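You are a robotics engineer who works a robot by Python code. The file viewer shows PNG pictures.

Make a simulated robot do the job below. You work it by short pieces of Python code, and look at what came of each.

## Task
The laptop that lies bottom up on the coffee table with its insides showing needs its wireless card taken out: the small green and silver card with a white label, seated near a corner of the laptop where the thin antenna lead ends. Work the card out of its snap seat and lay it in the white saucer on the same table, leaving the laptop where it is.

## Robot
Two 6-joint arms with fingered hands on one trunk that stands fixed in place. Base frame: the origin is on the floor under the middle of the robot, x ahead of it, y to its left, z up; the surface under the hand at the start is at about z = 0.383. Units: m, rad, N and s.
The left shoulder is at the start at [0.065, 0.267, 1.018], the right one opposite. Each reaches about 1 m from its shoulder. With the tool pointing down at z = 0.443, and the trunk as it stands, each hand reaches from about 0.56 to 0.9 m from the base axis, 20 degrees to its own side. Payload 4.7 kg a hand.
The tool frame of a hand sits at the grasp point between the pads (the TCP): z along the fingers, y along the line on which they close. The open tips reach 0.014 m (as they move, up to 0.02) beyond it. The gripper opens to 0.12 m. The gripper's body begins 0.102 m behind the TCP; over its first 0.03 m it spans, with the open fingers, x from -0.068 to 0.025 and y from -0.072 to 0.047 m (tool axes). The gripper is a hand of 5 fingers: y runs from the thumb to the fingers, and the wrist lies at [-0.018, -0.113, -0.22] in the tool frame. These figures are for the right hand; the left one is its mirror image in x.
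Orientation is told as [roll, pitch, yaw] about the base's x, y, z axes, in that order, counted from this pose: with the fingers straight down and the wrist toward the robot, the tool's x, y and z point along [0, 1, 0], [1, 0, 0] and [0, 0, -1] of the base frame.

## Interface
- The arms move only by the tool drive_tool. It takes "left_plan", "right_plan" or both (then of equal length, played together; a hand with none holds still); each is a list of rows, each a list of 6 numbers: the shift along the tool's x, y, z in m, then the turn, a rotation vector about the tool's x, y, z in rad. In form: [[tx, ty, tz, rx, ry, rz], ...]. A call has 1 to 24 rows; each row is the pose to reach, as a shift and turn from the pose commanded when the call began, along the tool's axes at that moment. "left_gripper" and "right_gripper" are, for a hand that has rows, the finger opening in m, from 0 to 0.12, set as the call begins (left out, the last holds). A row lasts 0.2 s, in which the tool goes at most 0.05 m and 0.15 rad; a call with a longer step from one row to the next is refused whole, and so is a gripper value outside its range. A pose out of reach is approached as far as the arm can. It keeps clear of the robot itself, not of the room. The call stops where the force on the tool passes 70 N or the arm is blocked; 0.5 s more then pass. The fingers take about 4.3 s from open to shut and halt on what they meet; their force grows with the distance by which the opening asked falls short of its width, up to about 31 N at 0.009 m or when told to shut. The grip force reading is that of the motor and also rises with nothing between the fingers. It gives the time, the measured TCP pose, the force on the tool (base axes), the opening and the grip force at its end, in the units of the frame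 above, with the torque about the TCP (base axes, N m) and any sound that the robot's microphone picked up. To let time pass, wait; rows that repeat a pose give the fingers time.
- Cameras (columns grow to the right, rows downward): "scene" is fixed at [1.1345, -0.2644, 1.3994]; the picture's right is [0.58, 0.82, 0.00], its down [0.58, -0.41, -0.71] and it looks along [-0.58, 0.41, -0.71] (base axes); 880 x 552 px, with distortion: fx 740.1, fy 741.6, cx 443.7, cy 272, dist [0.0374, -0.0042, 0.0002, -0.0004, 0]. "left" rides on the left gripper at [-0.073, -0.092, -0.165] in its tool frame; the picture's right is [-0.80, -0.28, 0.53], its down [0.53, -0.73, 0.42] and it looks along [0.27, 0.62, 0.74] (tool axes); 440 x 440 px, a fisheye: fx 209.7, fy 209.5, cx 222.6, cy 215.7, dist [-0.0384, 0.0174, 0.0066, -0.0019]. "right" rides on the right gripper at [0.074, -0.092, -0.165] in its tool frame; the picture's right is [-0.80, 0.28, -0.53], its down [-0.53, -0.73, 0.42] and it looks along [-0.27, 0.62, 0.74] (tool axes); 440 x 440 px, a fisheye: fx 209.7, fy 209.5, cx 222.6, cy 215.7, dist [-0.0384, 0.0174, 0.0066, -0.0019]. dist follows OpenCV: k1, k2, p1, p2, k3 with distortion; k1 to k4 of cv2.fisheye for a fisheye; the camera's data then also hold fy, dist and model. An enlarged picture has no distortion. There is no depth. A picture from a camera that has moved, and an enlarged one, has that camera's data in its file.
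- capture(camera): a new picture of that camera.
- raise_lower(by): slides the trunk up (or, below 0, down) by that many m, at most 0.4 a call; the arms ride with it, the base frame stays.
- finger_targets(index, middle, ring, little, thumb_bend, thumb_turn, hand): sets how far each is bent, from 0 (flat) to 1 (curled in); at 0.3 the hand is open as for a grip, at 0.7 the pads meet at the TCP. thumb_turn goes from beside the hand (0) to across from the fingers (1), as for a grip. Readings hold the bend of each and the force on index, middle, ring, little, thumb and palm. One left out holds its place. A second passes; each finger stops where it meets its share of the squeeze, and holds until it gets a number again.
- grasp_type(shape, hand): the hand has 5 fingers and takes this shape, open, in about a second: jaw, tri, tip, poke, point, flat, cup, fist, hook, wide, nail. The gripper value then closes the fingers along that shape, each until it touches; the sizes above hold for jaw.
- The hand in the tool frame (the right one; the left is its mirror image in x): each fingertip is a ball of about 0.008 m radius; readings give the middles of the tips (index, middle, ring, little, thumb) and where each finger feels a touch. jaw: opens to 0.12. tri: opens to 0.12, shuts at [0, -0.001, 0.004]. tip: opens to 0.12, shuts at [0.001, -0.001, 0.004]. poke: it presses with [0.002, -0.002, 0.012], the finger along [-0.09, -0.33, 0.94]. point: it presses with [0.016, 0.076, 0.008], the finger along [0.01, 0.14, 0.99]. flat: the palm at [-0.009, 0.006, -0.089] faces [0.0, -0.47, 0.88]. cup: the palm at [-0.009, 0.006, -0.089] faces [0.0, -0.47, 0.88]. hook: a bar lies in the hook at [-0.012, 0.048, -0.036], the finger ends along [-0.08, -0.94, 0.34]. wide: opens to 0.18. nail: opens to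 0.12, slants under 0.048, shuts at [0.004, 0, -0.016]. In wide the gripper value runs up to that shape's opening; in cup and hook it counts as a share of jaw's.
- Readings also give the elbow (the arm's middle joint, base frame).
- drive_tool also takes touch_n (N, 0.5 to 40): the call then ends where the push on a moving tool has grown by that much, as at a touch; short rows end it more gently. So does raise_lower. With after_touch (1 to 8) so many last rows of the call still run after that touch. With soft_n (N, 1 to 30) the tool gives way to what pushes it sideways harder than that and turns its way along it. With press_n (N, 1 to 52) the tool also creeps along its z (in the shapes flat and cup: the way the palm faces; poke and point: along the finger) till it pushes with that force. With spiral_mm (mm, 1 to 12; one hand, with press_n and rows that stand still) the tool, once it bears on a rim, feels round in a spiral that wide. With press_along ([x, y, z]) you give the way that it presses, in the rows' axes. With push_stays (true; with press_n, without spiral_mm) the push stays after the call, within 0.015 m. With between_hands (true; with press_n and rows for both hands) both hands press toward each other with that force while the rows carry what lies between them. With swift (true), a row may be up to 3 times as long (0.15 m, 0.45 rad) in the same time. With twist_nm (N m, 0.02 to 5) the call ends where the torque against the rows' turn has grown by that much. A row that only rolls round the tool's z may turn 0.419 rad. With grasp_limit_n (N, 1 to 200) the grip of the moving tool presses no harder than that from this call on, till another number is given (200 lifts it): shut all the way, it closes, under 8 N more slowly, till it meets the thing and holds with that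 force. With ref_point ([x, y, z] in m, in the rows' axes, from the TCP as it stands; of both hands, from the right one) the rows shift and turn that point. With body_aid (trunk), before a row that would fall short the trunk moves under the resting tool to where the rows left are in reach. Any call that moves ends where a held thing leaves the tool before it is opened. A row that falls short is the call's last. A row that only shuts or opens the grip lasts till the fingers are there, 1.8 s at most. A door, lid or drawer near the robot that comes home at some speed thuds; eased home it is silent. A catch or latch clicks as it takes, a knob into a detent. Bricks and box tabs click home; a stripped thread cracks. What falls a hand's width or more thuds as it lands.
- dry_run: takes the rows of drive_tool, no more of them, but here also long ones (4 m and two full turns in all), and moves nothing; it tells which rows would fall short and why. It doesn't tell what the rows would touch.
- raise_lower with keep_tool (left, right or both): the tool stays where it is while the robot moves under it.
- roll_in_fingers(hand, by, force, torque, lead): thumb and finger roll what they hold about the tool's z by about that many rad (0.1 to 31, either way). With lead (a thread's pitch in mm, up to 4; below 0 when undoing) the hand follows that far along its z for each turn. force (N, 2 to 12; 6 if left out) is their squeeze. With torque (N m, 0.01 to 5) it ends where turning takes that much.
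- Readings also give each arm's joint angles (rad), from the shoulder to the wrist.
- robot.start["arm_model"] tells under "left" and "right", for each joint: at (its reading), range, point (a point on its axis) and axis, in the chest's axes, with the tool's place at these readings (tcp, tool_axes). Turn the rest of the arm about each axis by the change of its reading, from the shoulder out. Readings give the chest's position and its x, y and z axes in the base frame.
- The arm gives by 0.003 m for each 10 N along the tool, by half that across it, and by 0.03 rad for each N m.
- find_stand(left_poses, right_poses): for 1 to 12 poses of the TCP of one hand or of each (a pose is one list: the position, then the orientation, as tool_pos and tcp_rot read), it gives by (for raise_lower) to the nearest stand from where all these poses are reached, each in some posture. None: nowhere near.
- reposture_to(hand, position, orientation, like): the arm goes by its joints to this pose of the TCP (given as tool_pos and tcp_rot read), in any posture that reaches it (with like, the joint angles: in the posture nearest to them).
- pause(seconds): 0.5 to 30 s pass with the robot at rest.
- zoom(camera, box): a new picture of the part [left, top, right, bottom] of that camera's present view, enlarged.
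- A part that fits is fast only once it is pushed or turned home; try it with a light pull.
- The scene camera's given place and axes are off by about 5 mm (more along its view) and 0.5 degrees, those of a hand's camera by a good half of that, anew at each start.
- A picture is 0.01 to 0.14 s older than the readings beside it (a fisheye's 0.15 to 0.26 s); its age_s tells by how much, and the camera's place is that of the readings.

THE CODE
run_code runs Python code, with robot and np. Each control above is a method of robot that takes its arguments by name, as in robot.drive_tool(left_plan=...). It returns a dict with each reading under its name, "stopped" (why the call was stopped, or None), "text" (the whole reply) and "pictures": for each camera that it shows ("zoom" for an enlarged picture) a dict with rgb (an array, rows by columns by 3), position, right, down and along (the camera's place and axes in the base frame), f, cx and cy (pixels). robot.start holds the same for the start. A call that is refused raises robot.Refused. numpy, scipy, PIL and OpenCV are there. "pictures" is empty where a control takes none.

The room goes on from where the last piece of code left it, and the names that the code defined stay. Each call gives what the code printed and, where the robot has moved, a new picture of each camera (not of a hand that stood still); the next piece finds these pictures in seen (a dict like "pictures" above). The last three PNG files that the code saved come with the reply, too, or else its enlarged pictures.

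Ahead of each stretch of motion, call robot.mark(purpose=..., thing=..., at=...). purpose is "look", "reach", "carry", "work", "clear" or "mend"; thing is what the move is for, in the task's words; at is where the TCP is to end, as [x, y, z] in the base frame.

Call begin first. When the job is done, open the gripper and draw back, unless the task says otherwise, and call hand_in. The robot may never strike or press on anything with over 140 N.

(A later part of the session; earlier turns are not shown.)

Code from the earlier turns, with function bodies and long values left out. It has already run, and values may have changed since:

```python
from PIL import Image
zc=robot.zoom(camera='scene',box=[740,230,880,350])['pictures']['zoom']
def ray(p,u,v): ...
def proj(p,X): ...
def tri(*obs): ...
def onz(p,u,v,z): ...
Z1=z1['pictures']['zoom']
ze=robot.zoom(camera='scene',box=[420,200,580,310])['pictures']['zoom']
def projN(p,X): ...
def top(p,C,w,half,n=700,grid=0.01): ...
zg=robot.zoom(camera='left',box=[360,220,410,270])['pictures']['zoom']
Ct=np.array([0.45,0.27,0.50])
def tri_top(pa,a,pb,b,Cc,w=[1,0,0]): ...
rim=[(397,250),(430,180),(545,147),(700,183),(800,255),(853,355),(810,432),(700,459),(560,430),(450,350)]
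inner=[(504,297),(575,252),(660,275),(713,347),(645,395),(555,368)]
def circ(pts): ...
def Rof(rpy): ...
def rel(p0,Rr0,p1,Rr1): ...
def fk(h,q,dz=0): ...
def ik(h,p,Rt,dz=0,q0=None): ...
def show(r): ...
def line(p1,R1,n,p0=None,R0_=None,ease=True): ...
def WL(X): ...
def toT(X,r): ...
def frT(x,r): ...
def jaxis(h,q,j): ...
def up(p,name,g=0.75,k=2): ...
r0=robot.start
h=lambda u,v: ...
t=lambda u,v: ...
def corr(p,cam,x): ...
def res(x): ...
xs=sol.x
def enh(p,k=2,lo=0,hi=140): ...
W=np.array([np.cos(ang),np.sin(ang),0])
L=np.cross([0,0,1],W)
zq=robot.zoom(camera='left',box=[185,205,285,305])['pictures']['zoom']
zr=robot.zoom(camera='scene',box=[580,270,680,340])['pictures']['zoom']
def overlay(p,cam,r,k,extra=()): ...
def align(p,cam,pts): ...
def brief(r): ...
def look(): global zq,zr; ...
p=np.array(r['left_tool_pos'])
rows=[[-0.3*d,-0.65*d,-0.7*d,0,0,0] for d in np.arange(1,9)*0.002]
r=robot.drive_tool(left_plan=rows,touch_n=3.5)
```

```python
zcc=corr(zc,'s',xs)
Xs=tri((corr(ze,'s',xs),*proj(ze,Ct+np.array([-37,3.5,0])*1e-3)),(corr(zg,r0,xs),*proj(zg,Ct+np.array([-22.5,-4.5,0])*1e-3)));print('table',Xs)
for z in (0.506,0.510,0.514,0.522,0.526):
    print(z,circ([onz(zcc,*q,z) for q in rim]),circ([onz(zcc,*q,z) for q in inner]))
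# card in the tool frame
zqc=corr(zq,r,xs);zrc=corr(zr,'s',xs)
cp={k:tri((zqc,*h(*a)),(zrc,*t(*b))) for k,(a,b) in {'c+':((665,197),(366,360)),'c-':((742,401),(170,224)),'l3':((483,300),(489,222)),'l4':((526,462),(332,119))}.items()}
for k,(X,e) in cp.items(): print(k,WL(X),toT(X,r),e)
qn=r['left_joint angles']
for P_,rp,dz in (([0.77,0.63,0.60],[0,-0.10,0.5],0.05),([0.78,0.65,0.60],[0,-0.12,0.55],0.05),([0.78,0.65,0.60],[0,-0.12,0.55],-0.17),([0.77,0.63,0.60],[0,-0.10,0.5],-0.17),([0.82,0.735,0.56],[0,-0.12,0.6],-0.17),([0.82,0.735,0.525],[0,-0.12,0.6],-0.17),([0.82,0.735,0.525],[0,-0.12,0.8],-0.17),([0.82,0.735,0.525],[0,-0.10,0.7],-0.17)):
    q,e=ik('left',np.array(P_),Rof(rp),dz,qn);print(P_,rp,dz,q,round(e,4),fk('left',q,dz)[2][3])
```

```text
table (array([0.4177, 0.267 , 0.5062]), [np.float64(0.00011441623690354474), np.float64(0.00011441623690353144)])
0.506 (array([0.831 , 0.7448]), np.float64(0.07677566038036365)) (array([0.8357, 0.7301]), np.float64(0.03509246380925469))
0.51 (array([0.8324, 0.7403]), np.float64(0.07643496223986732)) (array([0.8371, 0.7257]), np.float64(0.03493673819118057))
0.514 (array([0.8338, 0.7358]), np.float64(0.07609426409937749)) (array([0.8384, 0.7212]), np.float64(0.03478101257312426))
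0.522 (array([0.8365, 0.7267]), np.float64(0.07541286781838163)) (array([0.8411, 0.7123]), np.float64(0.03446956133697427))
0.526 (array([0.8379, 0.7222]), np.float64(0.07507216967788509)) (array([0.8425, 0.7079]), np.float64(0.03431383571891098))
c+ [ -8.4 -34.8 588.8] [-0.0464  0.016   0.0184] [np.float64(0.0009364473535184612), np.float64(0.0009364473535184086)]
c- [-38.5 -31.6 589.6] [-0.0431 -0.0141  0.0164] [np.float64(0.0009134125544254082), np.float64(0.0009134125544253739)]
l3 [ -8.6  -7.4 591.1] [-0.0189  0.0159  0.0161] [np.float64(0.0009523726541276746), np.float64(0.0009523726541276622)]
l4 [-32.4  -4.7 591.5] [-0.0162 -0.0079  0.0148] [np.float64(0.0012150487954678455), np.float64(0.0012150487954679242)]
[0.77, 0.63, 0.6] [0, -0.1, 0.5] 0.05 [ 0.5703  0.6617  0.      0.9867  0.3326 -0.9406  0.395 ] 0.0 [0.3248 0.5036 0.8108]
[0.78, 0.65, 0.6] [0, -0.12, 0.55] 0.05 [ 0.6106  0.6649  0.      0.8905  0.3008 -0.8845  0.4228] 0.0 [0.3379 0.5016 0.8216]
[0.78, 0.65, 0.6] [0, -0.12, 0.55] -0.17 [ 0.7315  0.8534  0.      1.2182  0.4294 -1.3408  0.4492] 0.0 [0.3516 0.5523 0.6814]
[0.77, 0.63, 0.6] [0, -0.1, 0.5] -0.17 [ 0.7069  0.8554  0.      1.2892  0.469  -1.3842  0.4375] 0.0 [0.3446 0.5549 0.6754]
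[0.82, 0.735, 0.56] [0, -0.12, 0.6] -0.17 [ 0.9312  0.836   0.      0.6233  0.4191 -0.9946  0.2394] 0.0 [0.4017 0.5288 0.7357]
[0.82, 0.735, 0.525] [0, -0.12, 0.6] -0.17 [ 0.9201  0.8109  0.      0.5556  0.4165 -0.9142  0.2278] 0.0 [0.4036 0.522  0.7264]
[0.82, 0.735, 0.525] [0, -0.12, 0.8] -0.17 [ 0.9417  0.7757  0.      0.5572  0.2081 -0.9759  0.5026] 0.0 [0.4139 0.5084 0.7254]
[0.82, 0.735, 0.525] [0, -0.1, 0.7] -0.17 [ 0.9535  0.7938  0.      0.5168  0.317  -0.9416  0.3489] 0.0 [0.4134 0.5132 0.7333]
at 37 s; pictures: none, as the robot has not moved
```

```python
Sc=np.array([0.837,0.7255,0.511]);cardT=np.array([-0.0195,0.0038,0.0165])
Rs=Rof([0,-0.11,0.6]);Pf=Sc-Rs@cardT;print(Pf)
robot.mark(purpose='carry',thing='wireless card',at=list(Pf+[0,0,0.003]))
cmd_p=np.array(r['left_tool_pos']);cmd_R=Rof(r['left_tcp_rot'])
mid=np.array([0.79,0.67,0.60])
rows=line(mid,Rof([0,-0.11,0.56]),14)
d=robot.dry_run(left_plan=rows)['text'];print(d);assert 'every row' in d
r=robot.drive_tool(left_plan=rows);brief(r)
assert r['stopped'] is None and r['left_finger forces'][0]>5
r=robot.raise_lower(by=-0.22,keep_tool='left');brief(r);print(r['left_elbow'],r['right_elbow'],r['right_tool_pos'],r['right_contact_force'],r['chest position'])
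assert r['stopped'] is None and r['left_finger forces'][0]>5
cmd_p=np.array(r['left_tool_pos']);cmd_R=Rof(r['left_tcp_rot'])
rows=line(Pf+[0,0,0.028],Rs,7)
d=robot.dry_run(left_plan=rows)['text'];print(d);assert 'every row' in d
r=robot.drive_tool(left_plan=rows);brief(r);print(r['left_tool_pos'])
def look2():
    global zq,zr
    zq=robot.zoom(camera='left',box=[170,180,330,340])['pictures']['zoom']
    zr=robot.zoom(camera='scene',box=[770,250,880,340])['pictures']['zoom']
    up(zq,'a.png',g=1.2);up(zr,'b.png',g=1.2,k=1.5)
look2()
```

```text
[0.8214 0.7384 0.527 ]
every row is in reach
left fingertips at the last pose, as now bent (base frame): [[0.81, 0.674, 0.596], [0.776, 0.674, 0.659], [0.762, 0.687, 0.669], [0.753, 0.699, 0.676], [0.785, 0.667, 0.596]]
t 40.0 stop None | pos [189.2 232.5 599.5] rot [-0.004, -0.105, 0.56] F [-0.9, 0.9, -0.5] T [-0.03, 0.0, -0.02] w 0.0103 grip 11.3 ff [11.8, 0.1, 0.1, 0.0, 10.9, 0.1] bend [0.62, 0.95, 0.97, 0.98, 0.71, 1.0]
   tips idx [208.6 232.3 595.9] th [183.4 229.5 595.9] touch [array([210.9, 234.3, 586.7]), None, None, None, array([182. , 228. , 584.9])] []
t 44.0 stop None | pos [189.2 232.4 600.2] rot [-0.004, -0.108, 0.558] F [-0.5, 0.2, -0.2] T [-0.02, 0.0, 0.04] w 0.0103 grip 11.3 ff [11.7, 0.1, 0.0, 0.0, 11.0, 0.1] bend [0.62, 0.95, 0.97, 0.98, 0.71, 1.0]
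   tips idx [208.6 232.2 596.7] th [183.3 229.4 596.6] touch [array([210.7, 235.3, 587. ]), None, None, None, array([181.7, 227.2, 585.2])] []
[0.3599, 0.5547, 0.6944] [0.4383, -0.3696, 0.6312] [0.7278, -0.2659, 0.6753] [0.2, 0.5, -0.5] [0.0053, 0.0018, 0.8479]
every row is in reach
left fingertips at the last pose, as now bent (base frame): [[0.84, 0.743, 0.551], [0.807, 0.74, 0.614], [0.792, 0.753, 0.623], [0.782, 0.764, 0.63], [0.816, 0.734, 0.551]]
t 46.7 stop None | pos [234.  290.5 554.7] rot [0.001, -0.108, 0.598] F [0.0, 0.8, -0.3] T [0.05, 0.01, 0.01] w 0.0103 grip 11.1 ff [11.7, 0.0, 0.1, 0.0, 10.9, 0.1] bend [0.62, 0.95, 0.97, 0.98, 0.71, 1.0]
   tips idx [253.4 291.1 551.1] th [228.2 287.3 551.1] touch [array([255.7, 293.1, 541.8]), None, None, None, array([227.2, 285.4, 540.2])] []
[0.8208, 0.7379, 0.5547]
at 47 s; pictures: scene, right, left, a.png, b.png
```

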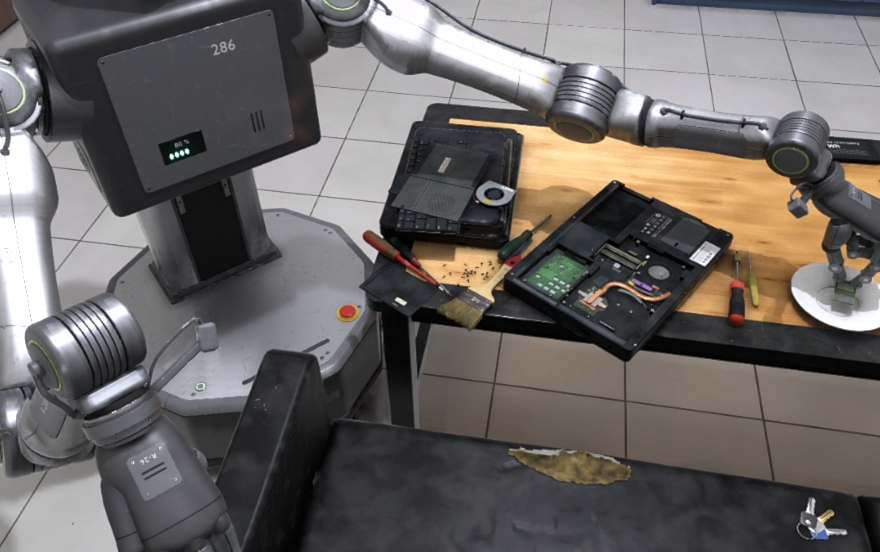

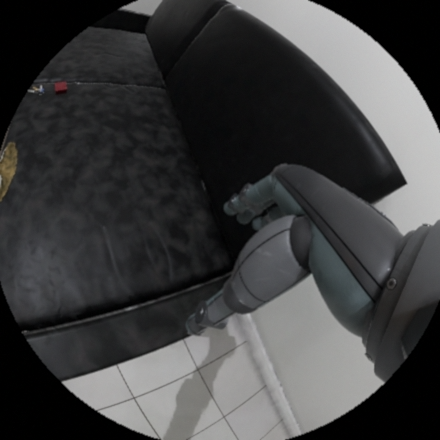

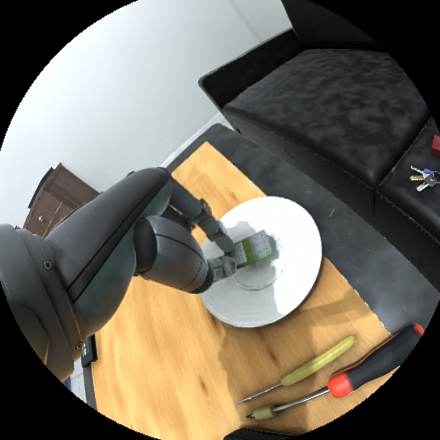

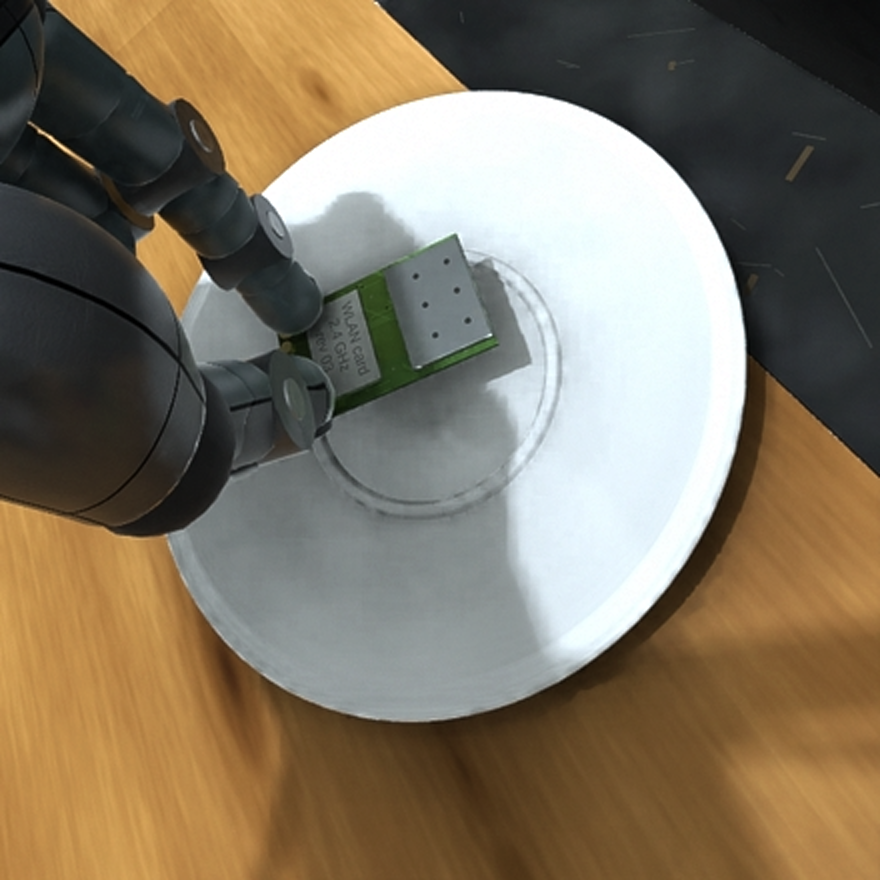

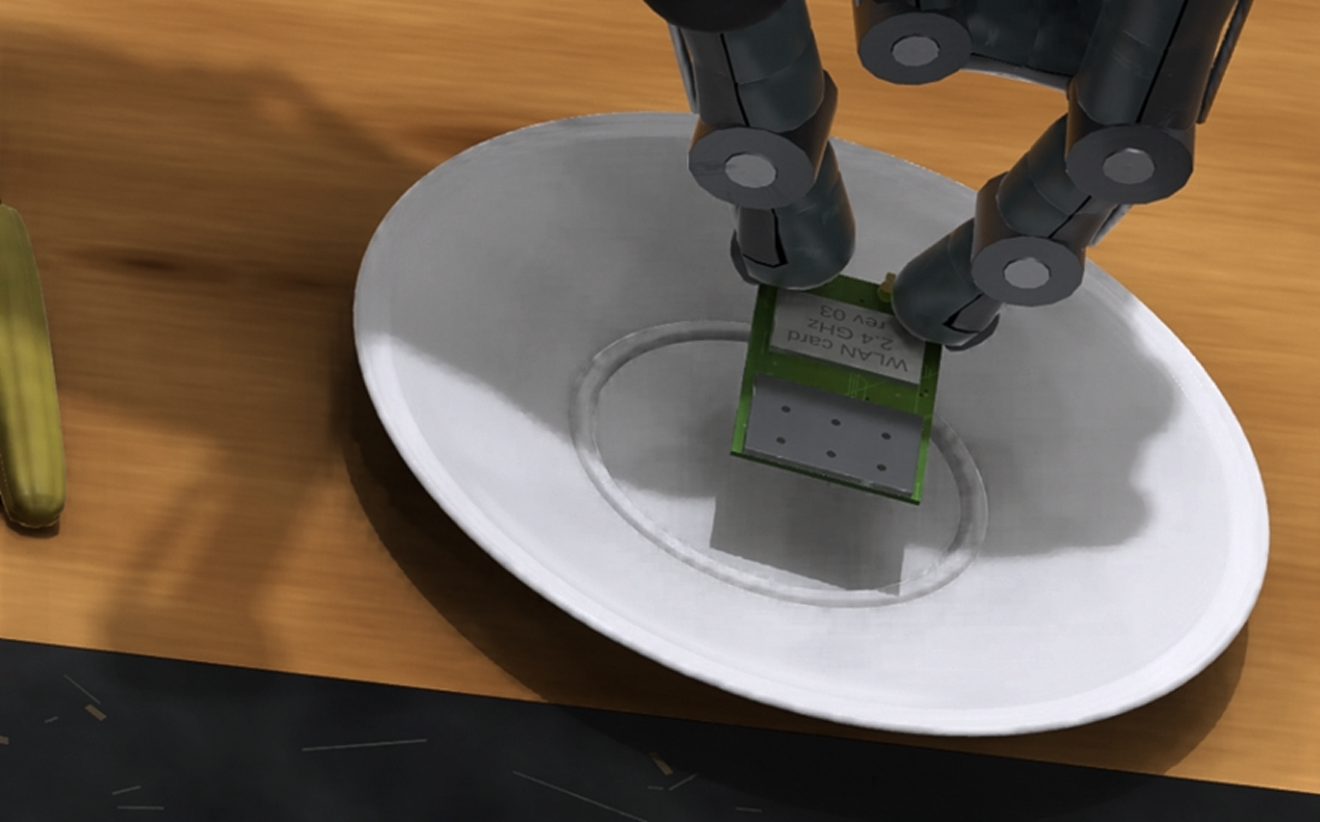

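```python
zqc=corr(zq,r,xs);zrc=corr(zr,'s',xs)
cp={k:tri((zqc,*h(*a)),(zrc,*t(*b))) for k,(a,b) in {'c+':((457,234),(920,500)),'c-':((497,344),(731,451)),'l3':((356,292),(920,383)),'l4':((378,380),(769,345))}.items()}
for k,v in cp.items(): print(k,v)
fe=(cp['c+'][0]+cp['c-'][0])/2;le=(cp['l3'][0]+cp['l4'][0])/2;cc=fe+(le-fe)*25.5/26.8;print('card centre',cc)
ra=[(480,253),(540,295),(562,370),(530,460),(430,518),(350,497),(316,452)];rb=[(570,410),(600,352),(690,320),(965,440),(988,510),(940,585),(840,607),(680,560),(600,490)]
for z in (0.506,0.509,0.512,0.515): print(z,circ([onz(zqc,*h(*q),z) for q in ra]),circ([onz(zrc,*t(*q),z) for q in rb]))
```

```text
c+ (array([0.8642, 0.7126, 0.5319]), [np.float64(0.00014022766051685905), np.float64(0.0001402276605168832)])
c- (array([0.8374, 0.6988, 0.5299]), [np.float64(0.00016139901686245455), np.float64(0.00016139901686261797)])
l3 (array([0.8481, 0.737 , 0.5325]), [np.float64(1.5414753957535837e-05), np.float64(1.541475395770287e-05)])
l4 (array([0.8265, 0.7263, 0.5306]), [np.float64(0.0001906670955878383), np.float64(0.00019066709558787)])
card centre [0.838  0.7304 0.5316]
0.506 (array([0.8366, 0.7287]), np.float64(0.036274855542501275)) (array([0.8355, 0.7302]), np.float64(0.035090559013678475))
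0.509 (array([0.8357, 0.727 ]), np.float64(0.03574978848994366)) (array([0.8365, 0.7269]), np.float64(0.03497377113963778))
0.512 (array([0.8347, 0.7253]), np.float64(0.035224721437414036)) (array([0.8375, 0.7236]), np.float64(0.03485698326561692))
0.515 (array([0.8338, 0.7236]), np.float64(0.03469965438486728)) (array([0.8385, 0.7202]), np.float64(0.03474019539158252))
at 47 s; pictures: none, as the robot has not moved
```

```python
cmd_p=np.array(r['left_tool_pos']);cmd_R=Rof(r['left_tcp_rot'])
sh=np.array([-0.0015,-0.003,0])
robot.mark(purpose='carry',thing='wireless card',at=list(cmd_p+sh-[0,0,0.021]))
rp=np.array(r['left_tcp_rot'])
rows=[]
for i,d in enumerate([.004,.008,.012,.015,.017,.018,.019,.020,.021,.022,.023,.024,.025,.026,.027]):
    s=min(1,(i+1)/4);rows.append(rel(cmd_p,cmd_R,cmd_p+sh*s-[0,0,d],Rof(rp+[0,0.035*s,0])))
d=robot.dry_run(left_plan=rows)['text'];print(d);assert 'every row' in d
r=robot.drive_tool(left_plan=rows,touch_n=1.8);brief(r);print(r['left_tool_pos'],r['left_joint angles'])
look2()
```

```text
every row is in reach
left fingertips at the last pose, as now bent (base frame): [[0.839, 0.74, 0.523], [0.807, 0.738, 0.587], [0.792, 0.751, 0.597], [0.783, 0.763, 0.604], [0.814, 0.731, 0.524]]
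t 50.1 stop stopped in row 15 (left hand): the force on the tool changed by as much as was asked; the commanded pose now lies on the row's line, as far along as the tool got | pos [232.  289.3 531.5] rot [0.006, -0.077, 0.598] F [1.3, -0.2, -0.2] T [0.02, -0.08, 0.02] w 0.0103 grip 11.7 ff [12.5, 0.0, 0.0, 0.1, 10.8, 0.0] bend [0.62, 0.95, 0.97, 0.98, 0.71, 1.0]
   tips idx [251.2 289.8 527.3] th [226.4 286.1 528.6] touch [array([254.5, 290.7, 518.6]), None, None, None, array([224.4, 283.7, 517.5])] []
[0.8191, 0.7362, 0.5315] [0.951, 0.82, 0.0, 0.532, 0.428, -0.963, 0.201]
at 50 s; pictures: scene, left, a.png, b.png
```

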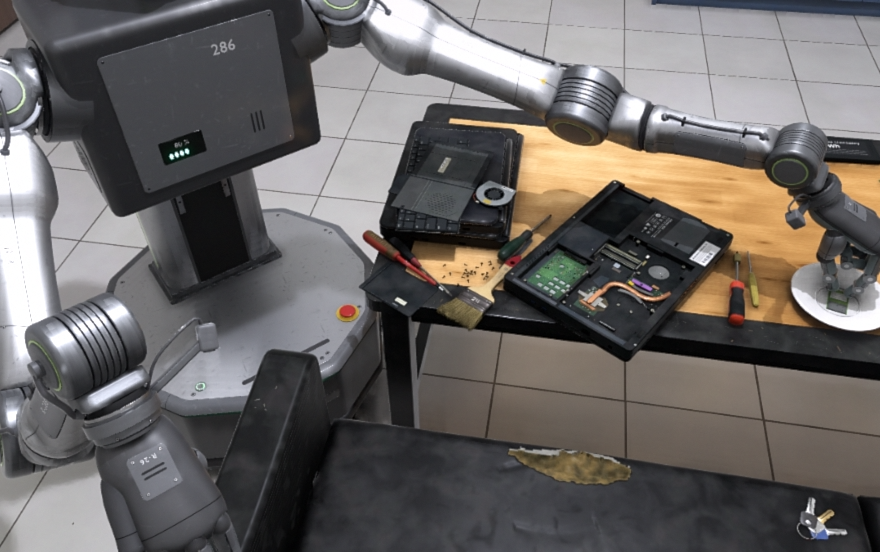

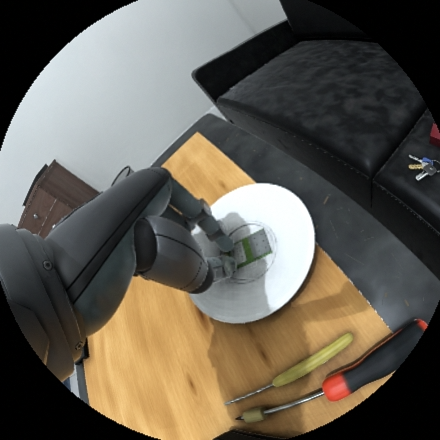

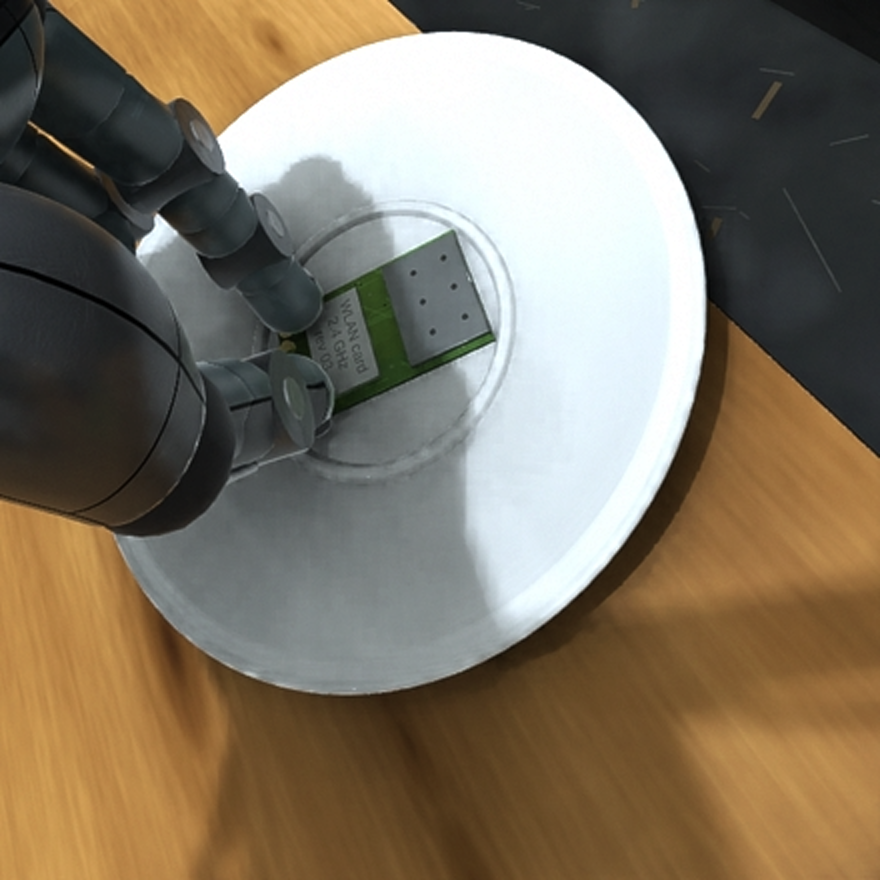

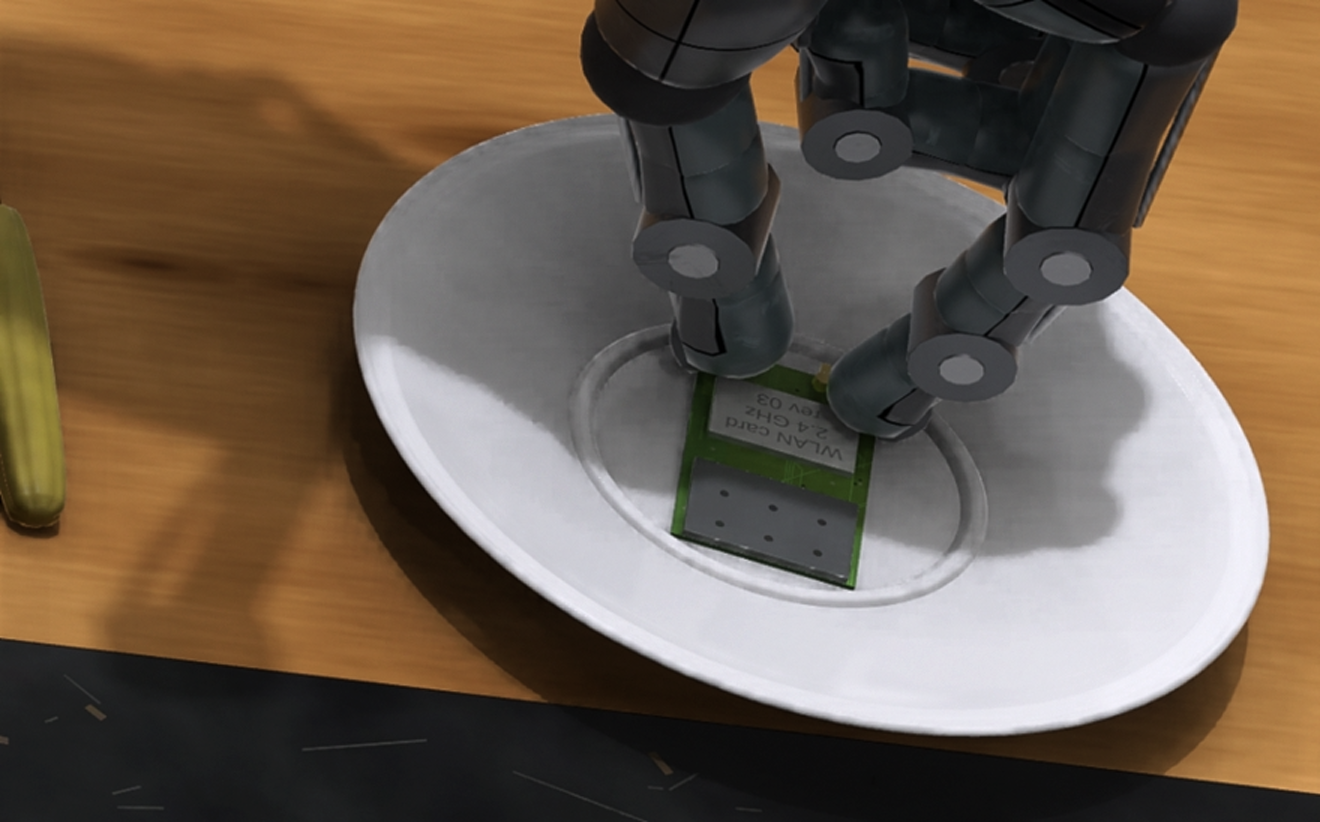

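```python
cmd_p=np.array(r['left_tool_pos']);cmd_R=Rof(r['left_tcp_rot'])
end=cmd_p+np.array([-0.06,-0.04,0.13])
robot.mark(purpose='clear',thing='wireless card',at=list(end))
r=robot.drive_tool(left_plan=[[0]*6],left_gripper=0.028);brief(r)
assert max(r['left_finger forces'])<4
rows=[]
for i in range(1,11):
    s=0.5-0.5*np.cos(np.pi*i/10);d=end-cmd_p
    rows.append(rel(cmd_p,cmd_R,cmd_p+[d[0]*s*s,d[1]*s*s,d[2]*s],cmd_R))
d=robot.dry_run(left_plan=rows)['text'];assert 'every row' in d
r=robot.drive_tool(left_plan=rows,left_gripper=0.08);brief(r);print(r['left_elbow'])
zr=robot.zoom(camera='scene',box=[770,250,880,340])['pictures']['zoom'];up(zr,'a.png',g=1,k=1)
zl2=robot.zoom(camera='scene',box=[490,170,750,370])['pictures']['zoom']
Image.fromarray(np.vstack([Z1['rgb'],zl2['rgb']])).save('b.png')
```

```text
t 52.0 stop None | pos [231.4 288.8 533.9] rot [0.004, -0.073, 0.597] F [1.1, 1.1, 2.1] T [-0.05, 0.05, 0.02] w 0.0311 grip 0.0 ff [0.0, 0.1, 0.2, 0.0, 2.9, 0.1] bend [0.6, 0.93, 0.95, 0.96, 0.6, 1.0]
   tips idx [253.2 297.4 530.2] th [208.3 279.6 527.7] touch [None, None, None, None, array([206.7, 275.6, 518.3])] []
t 54.5 stop None | pos [165.5 264.4 660.6] rot [0.004, -0.073, 0.599] F [0.2, 0.3, -0.1] T [0.0, -0.01, 0.0] w 0.0787 grip 0.0 ff [0.0, 0.0, 0.1, 0.1, 0.0, 0.1] bend [0.43, 0.93, 0.95, 0.96, 0.44, 0.99]
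   tips idx [210.7 281.6 658.4] th [119.9 246.8 653.8] touch [] []
[0.3481, 0.5802, 0.7327]
at 55 s; pictures: scene, left, a.png, b.png
```

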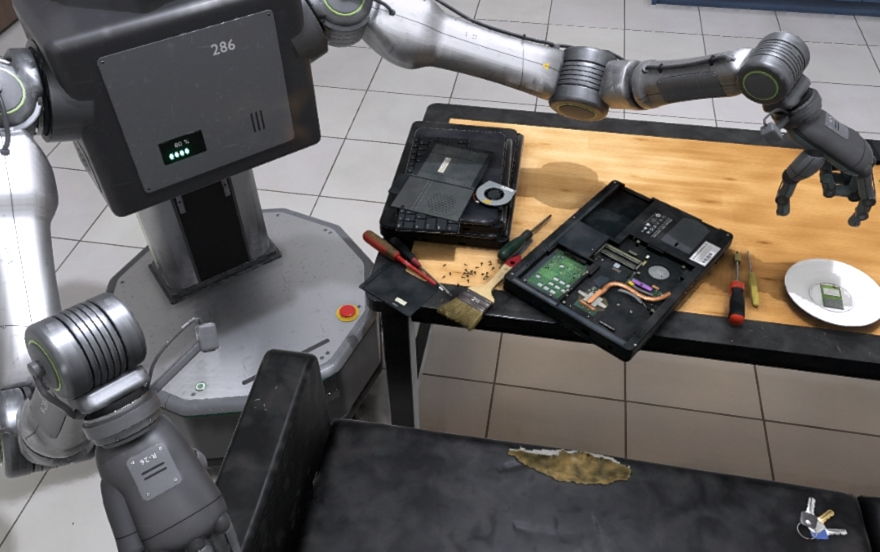

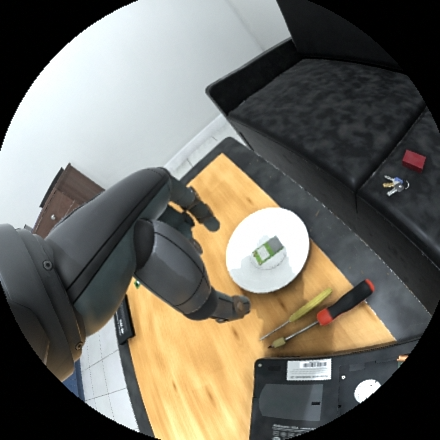

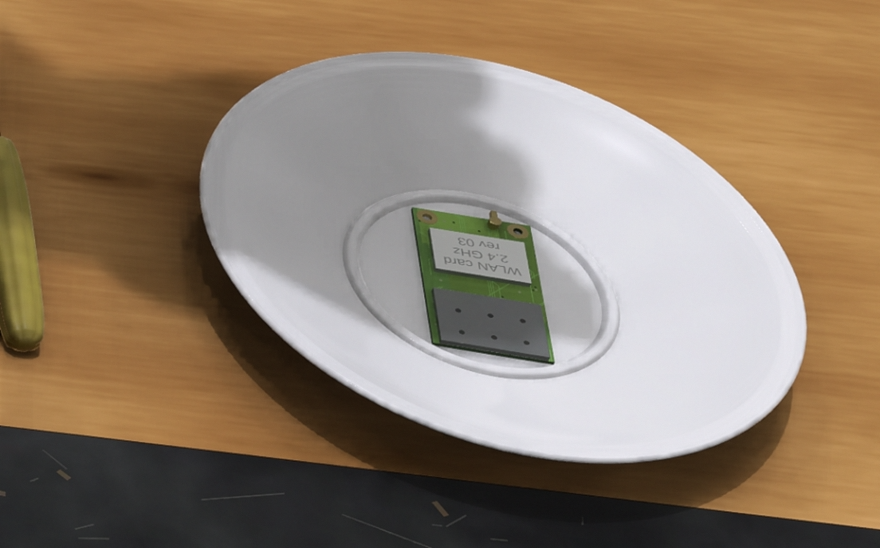

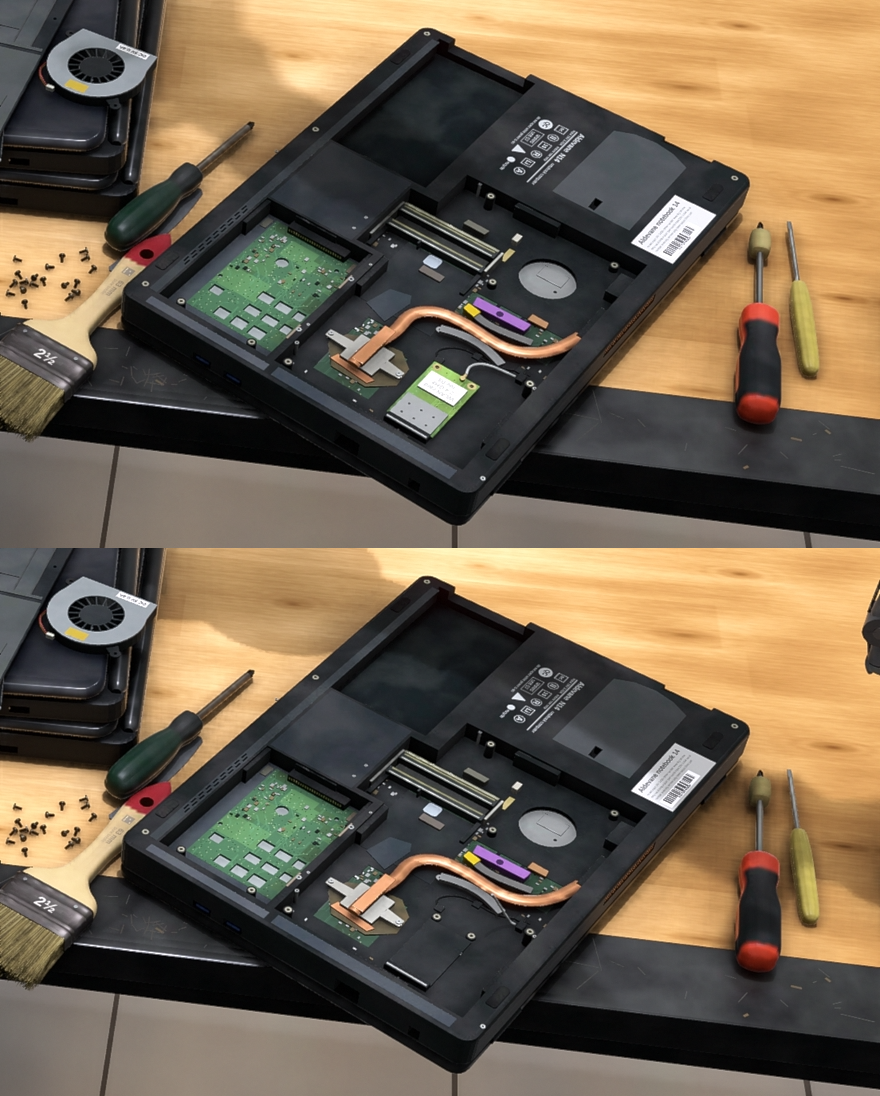

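```python
zrc=corr(zr,'s',xs)
c,rad=circ([onz(zrc,*q,0.509) for q in ((343,250),(365,208),(430,189),(540,218),(620,312),(595,362),(520,379),(420,350))])
print(c,rad,'shift',np.linalg.norm(c-[0.8365,0.7269]))
cs=[onz(zrc,*q,0.509) for q in ((412,208),(530,227),(554,362),(431,342))]
v=cs[1]-cs[0]+cs[2]-cs[3];v0=cp['c+'][0]-cp['c-'][0]
print('card centre',np.mean(cs,0),'turn',np.degrees(np.arctan2(v[1],v[0])-np.arctan2(v0[1],v0[0])))
```

```text
[0.8252 0.7264] 0.03496210311599854 shift 0.011331100303091758
card centre [0.8257 0.7263 0.509 ] turn 12.977674676077235
at 55 s; pictures: none, as the robot has not moved
```

Request:
hand_in()

```text
Handed in.
```

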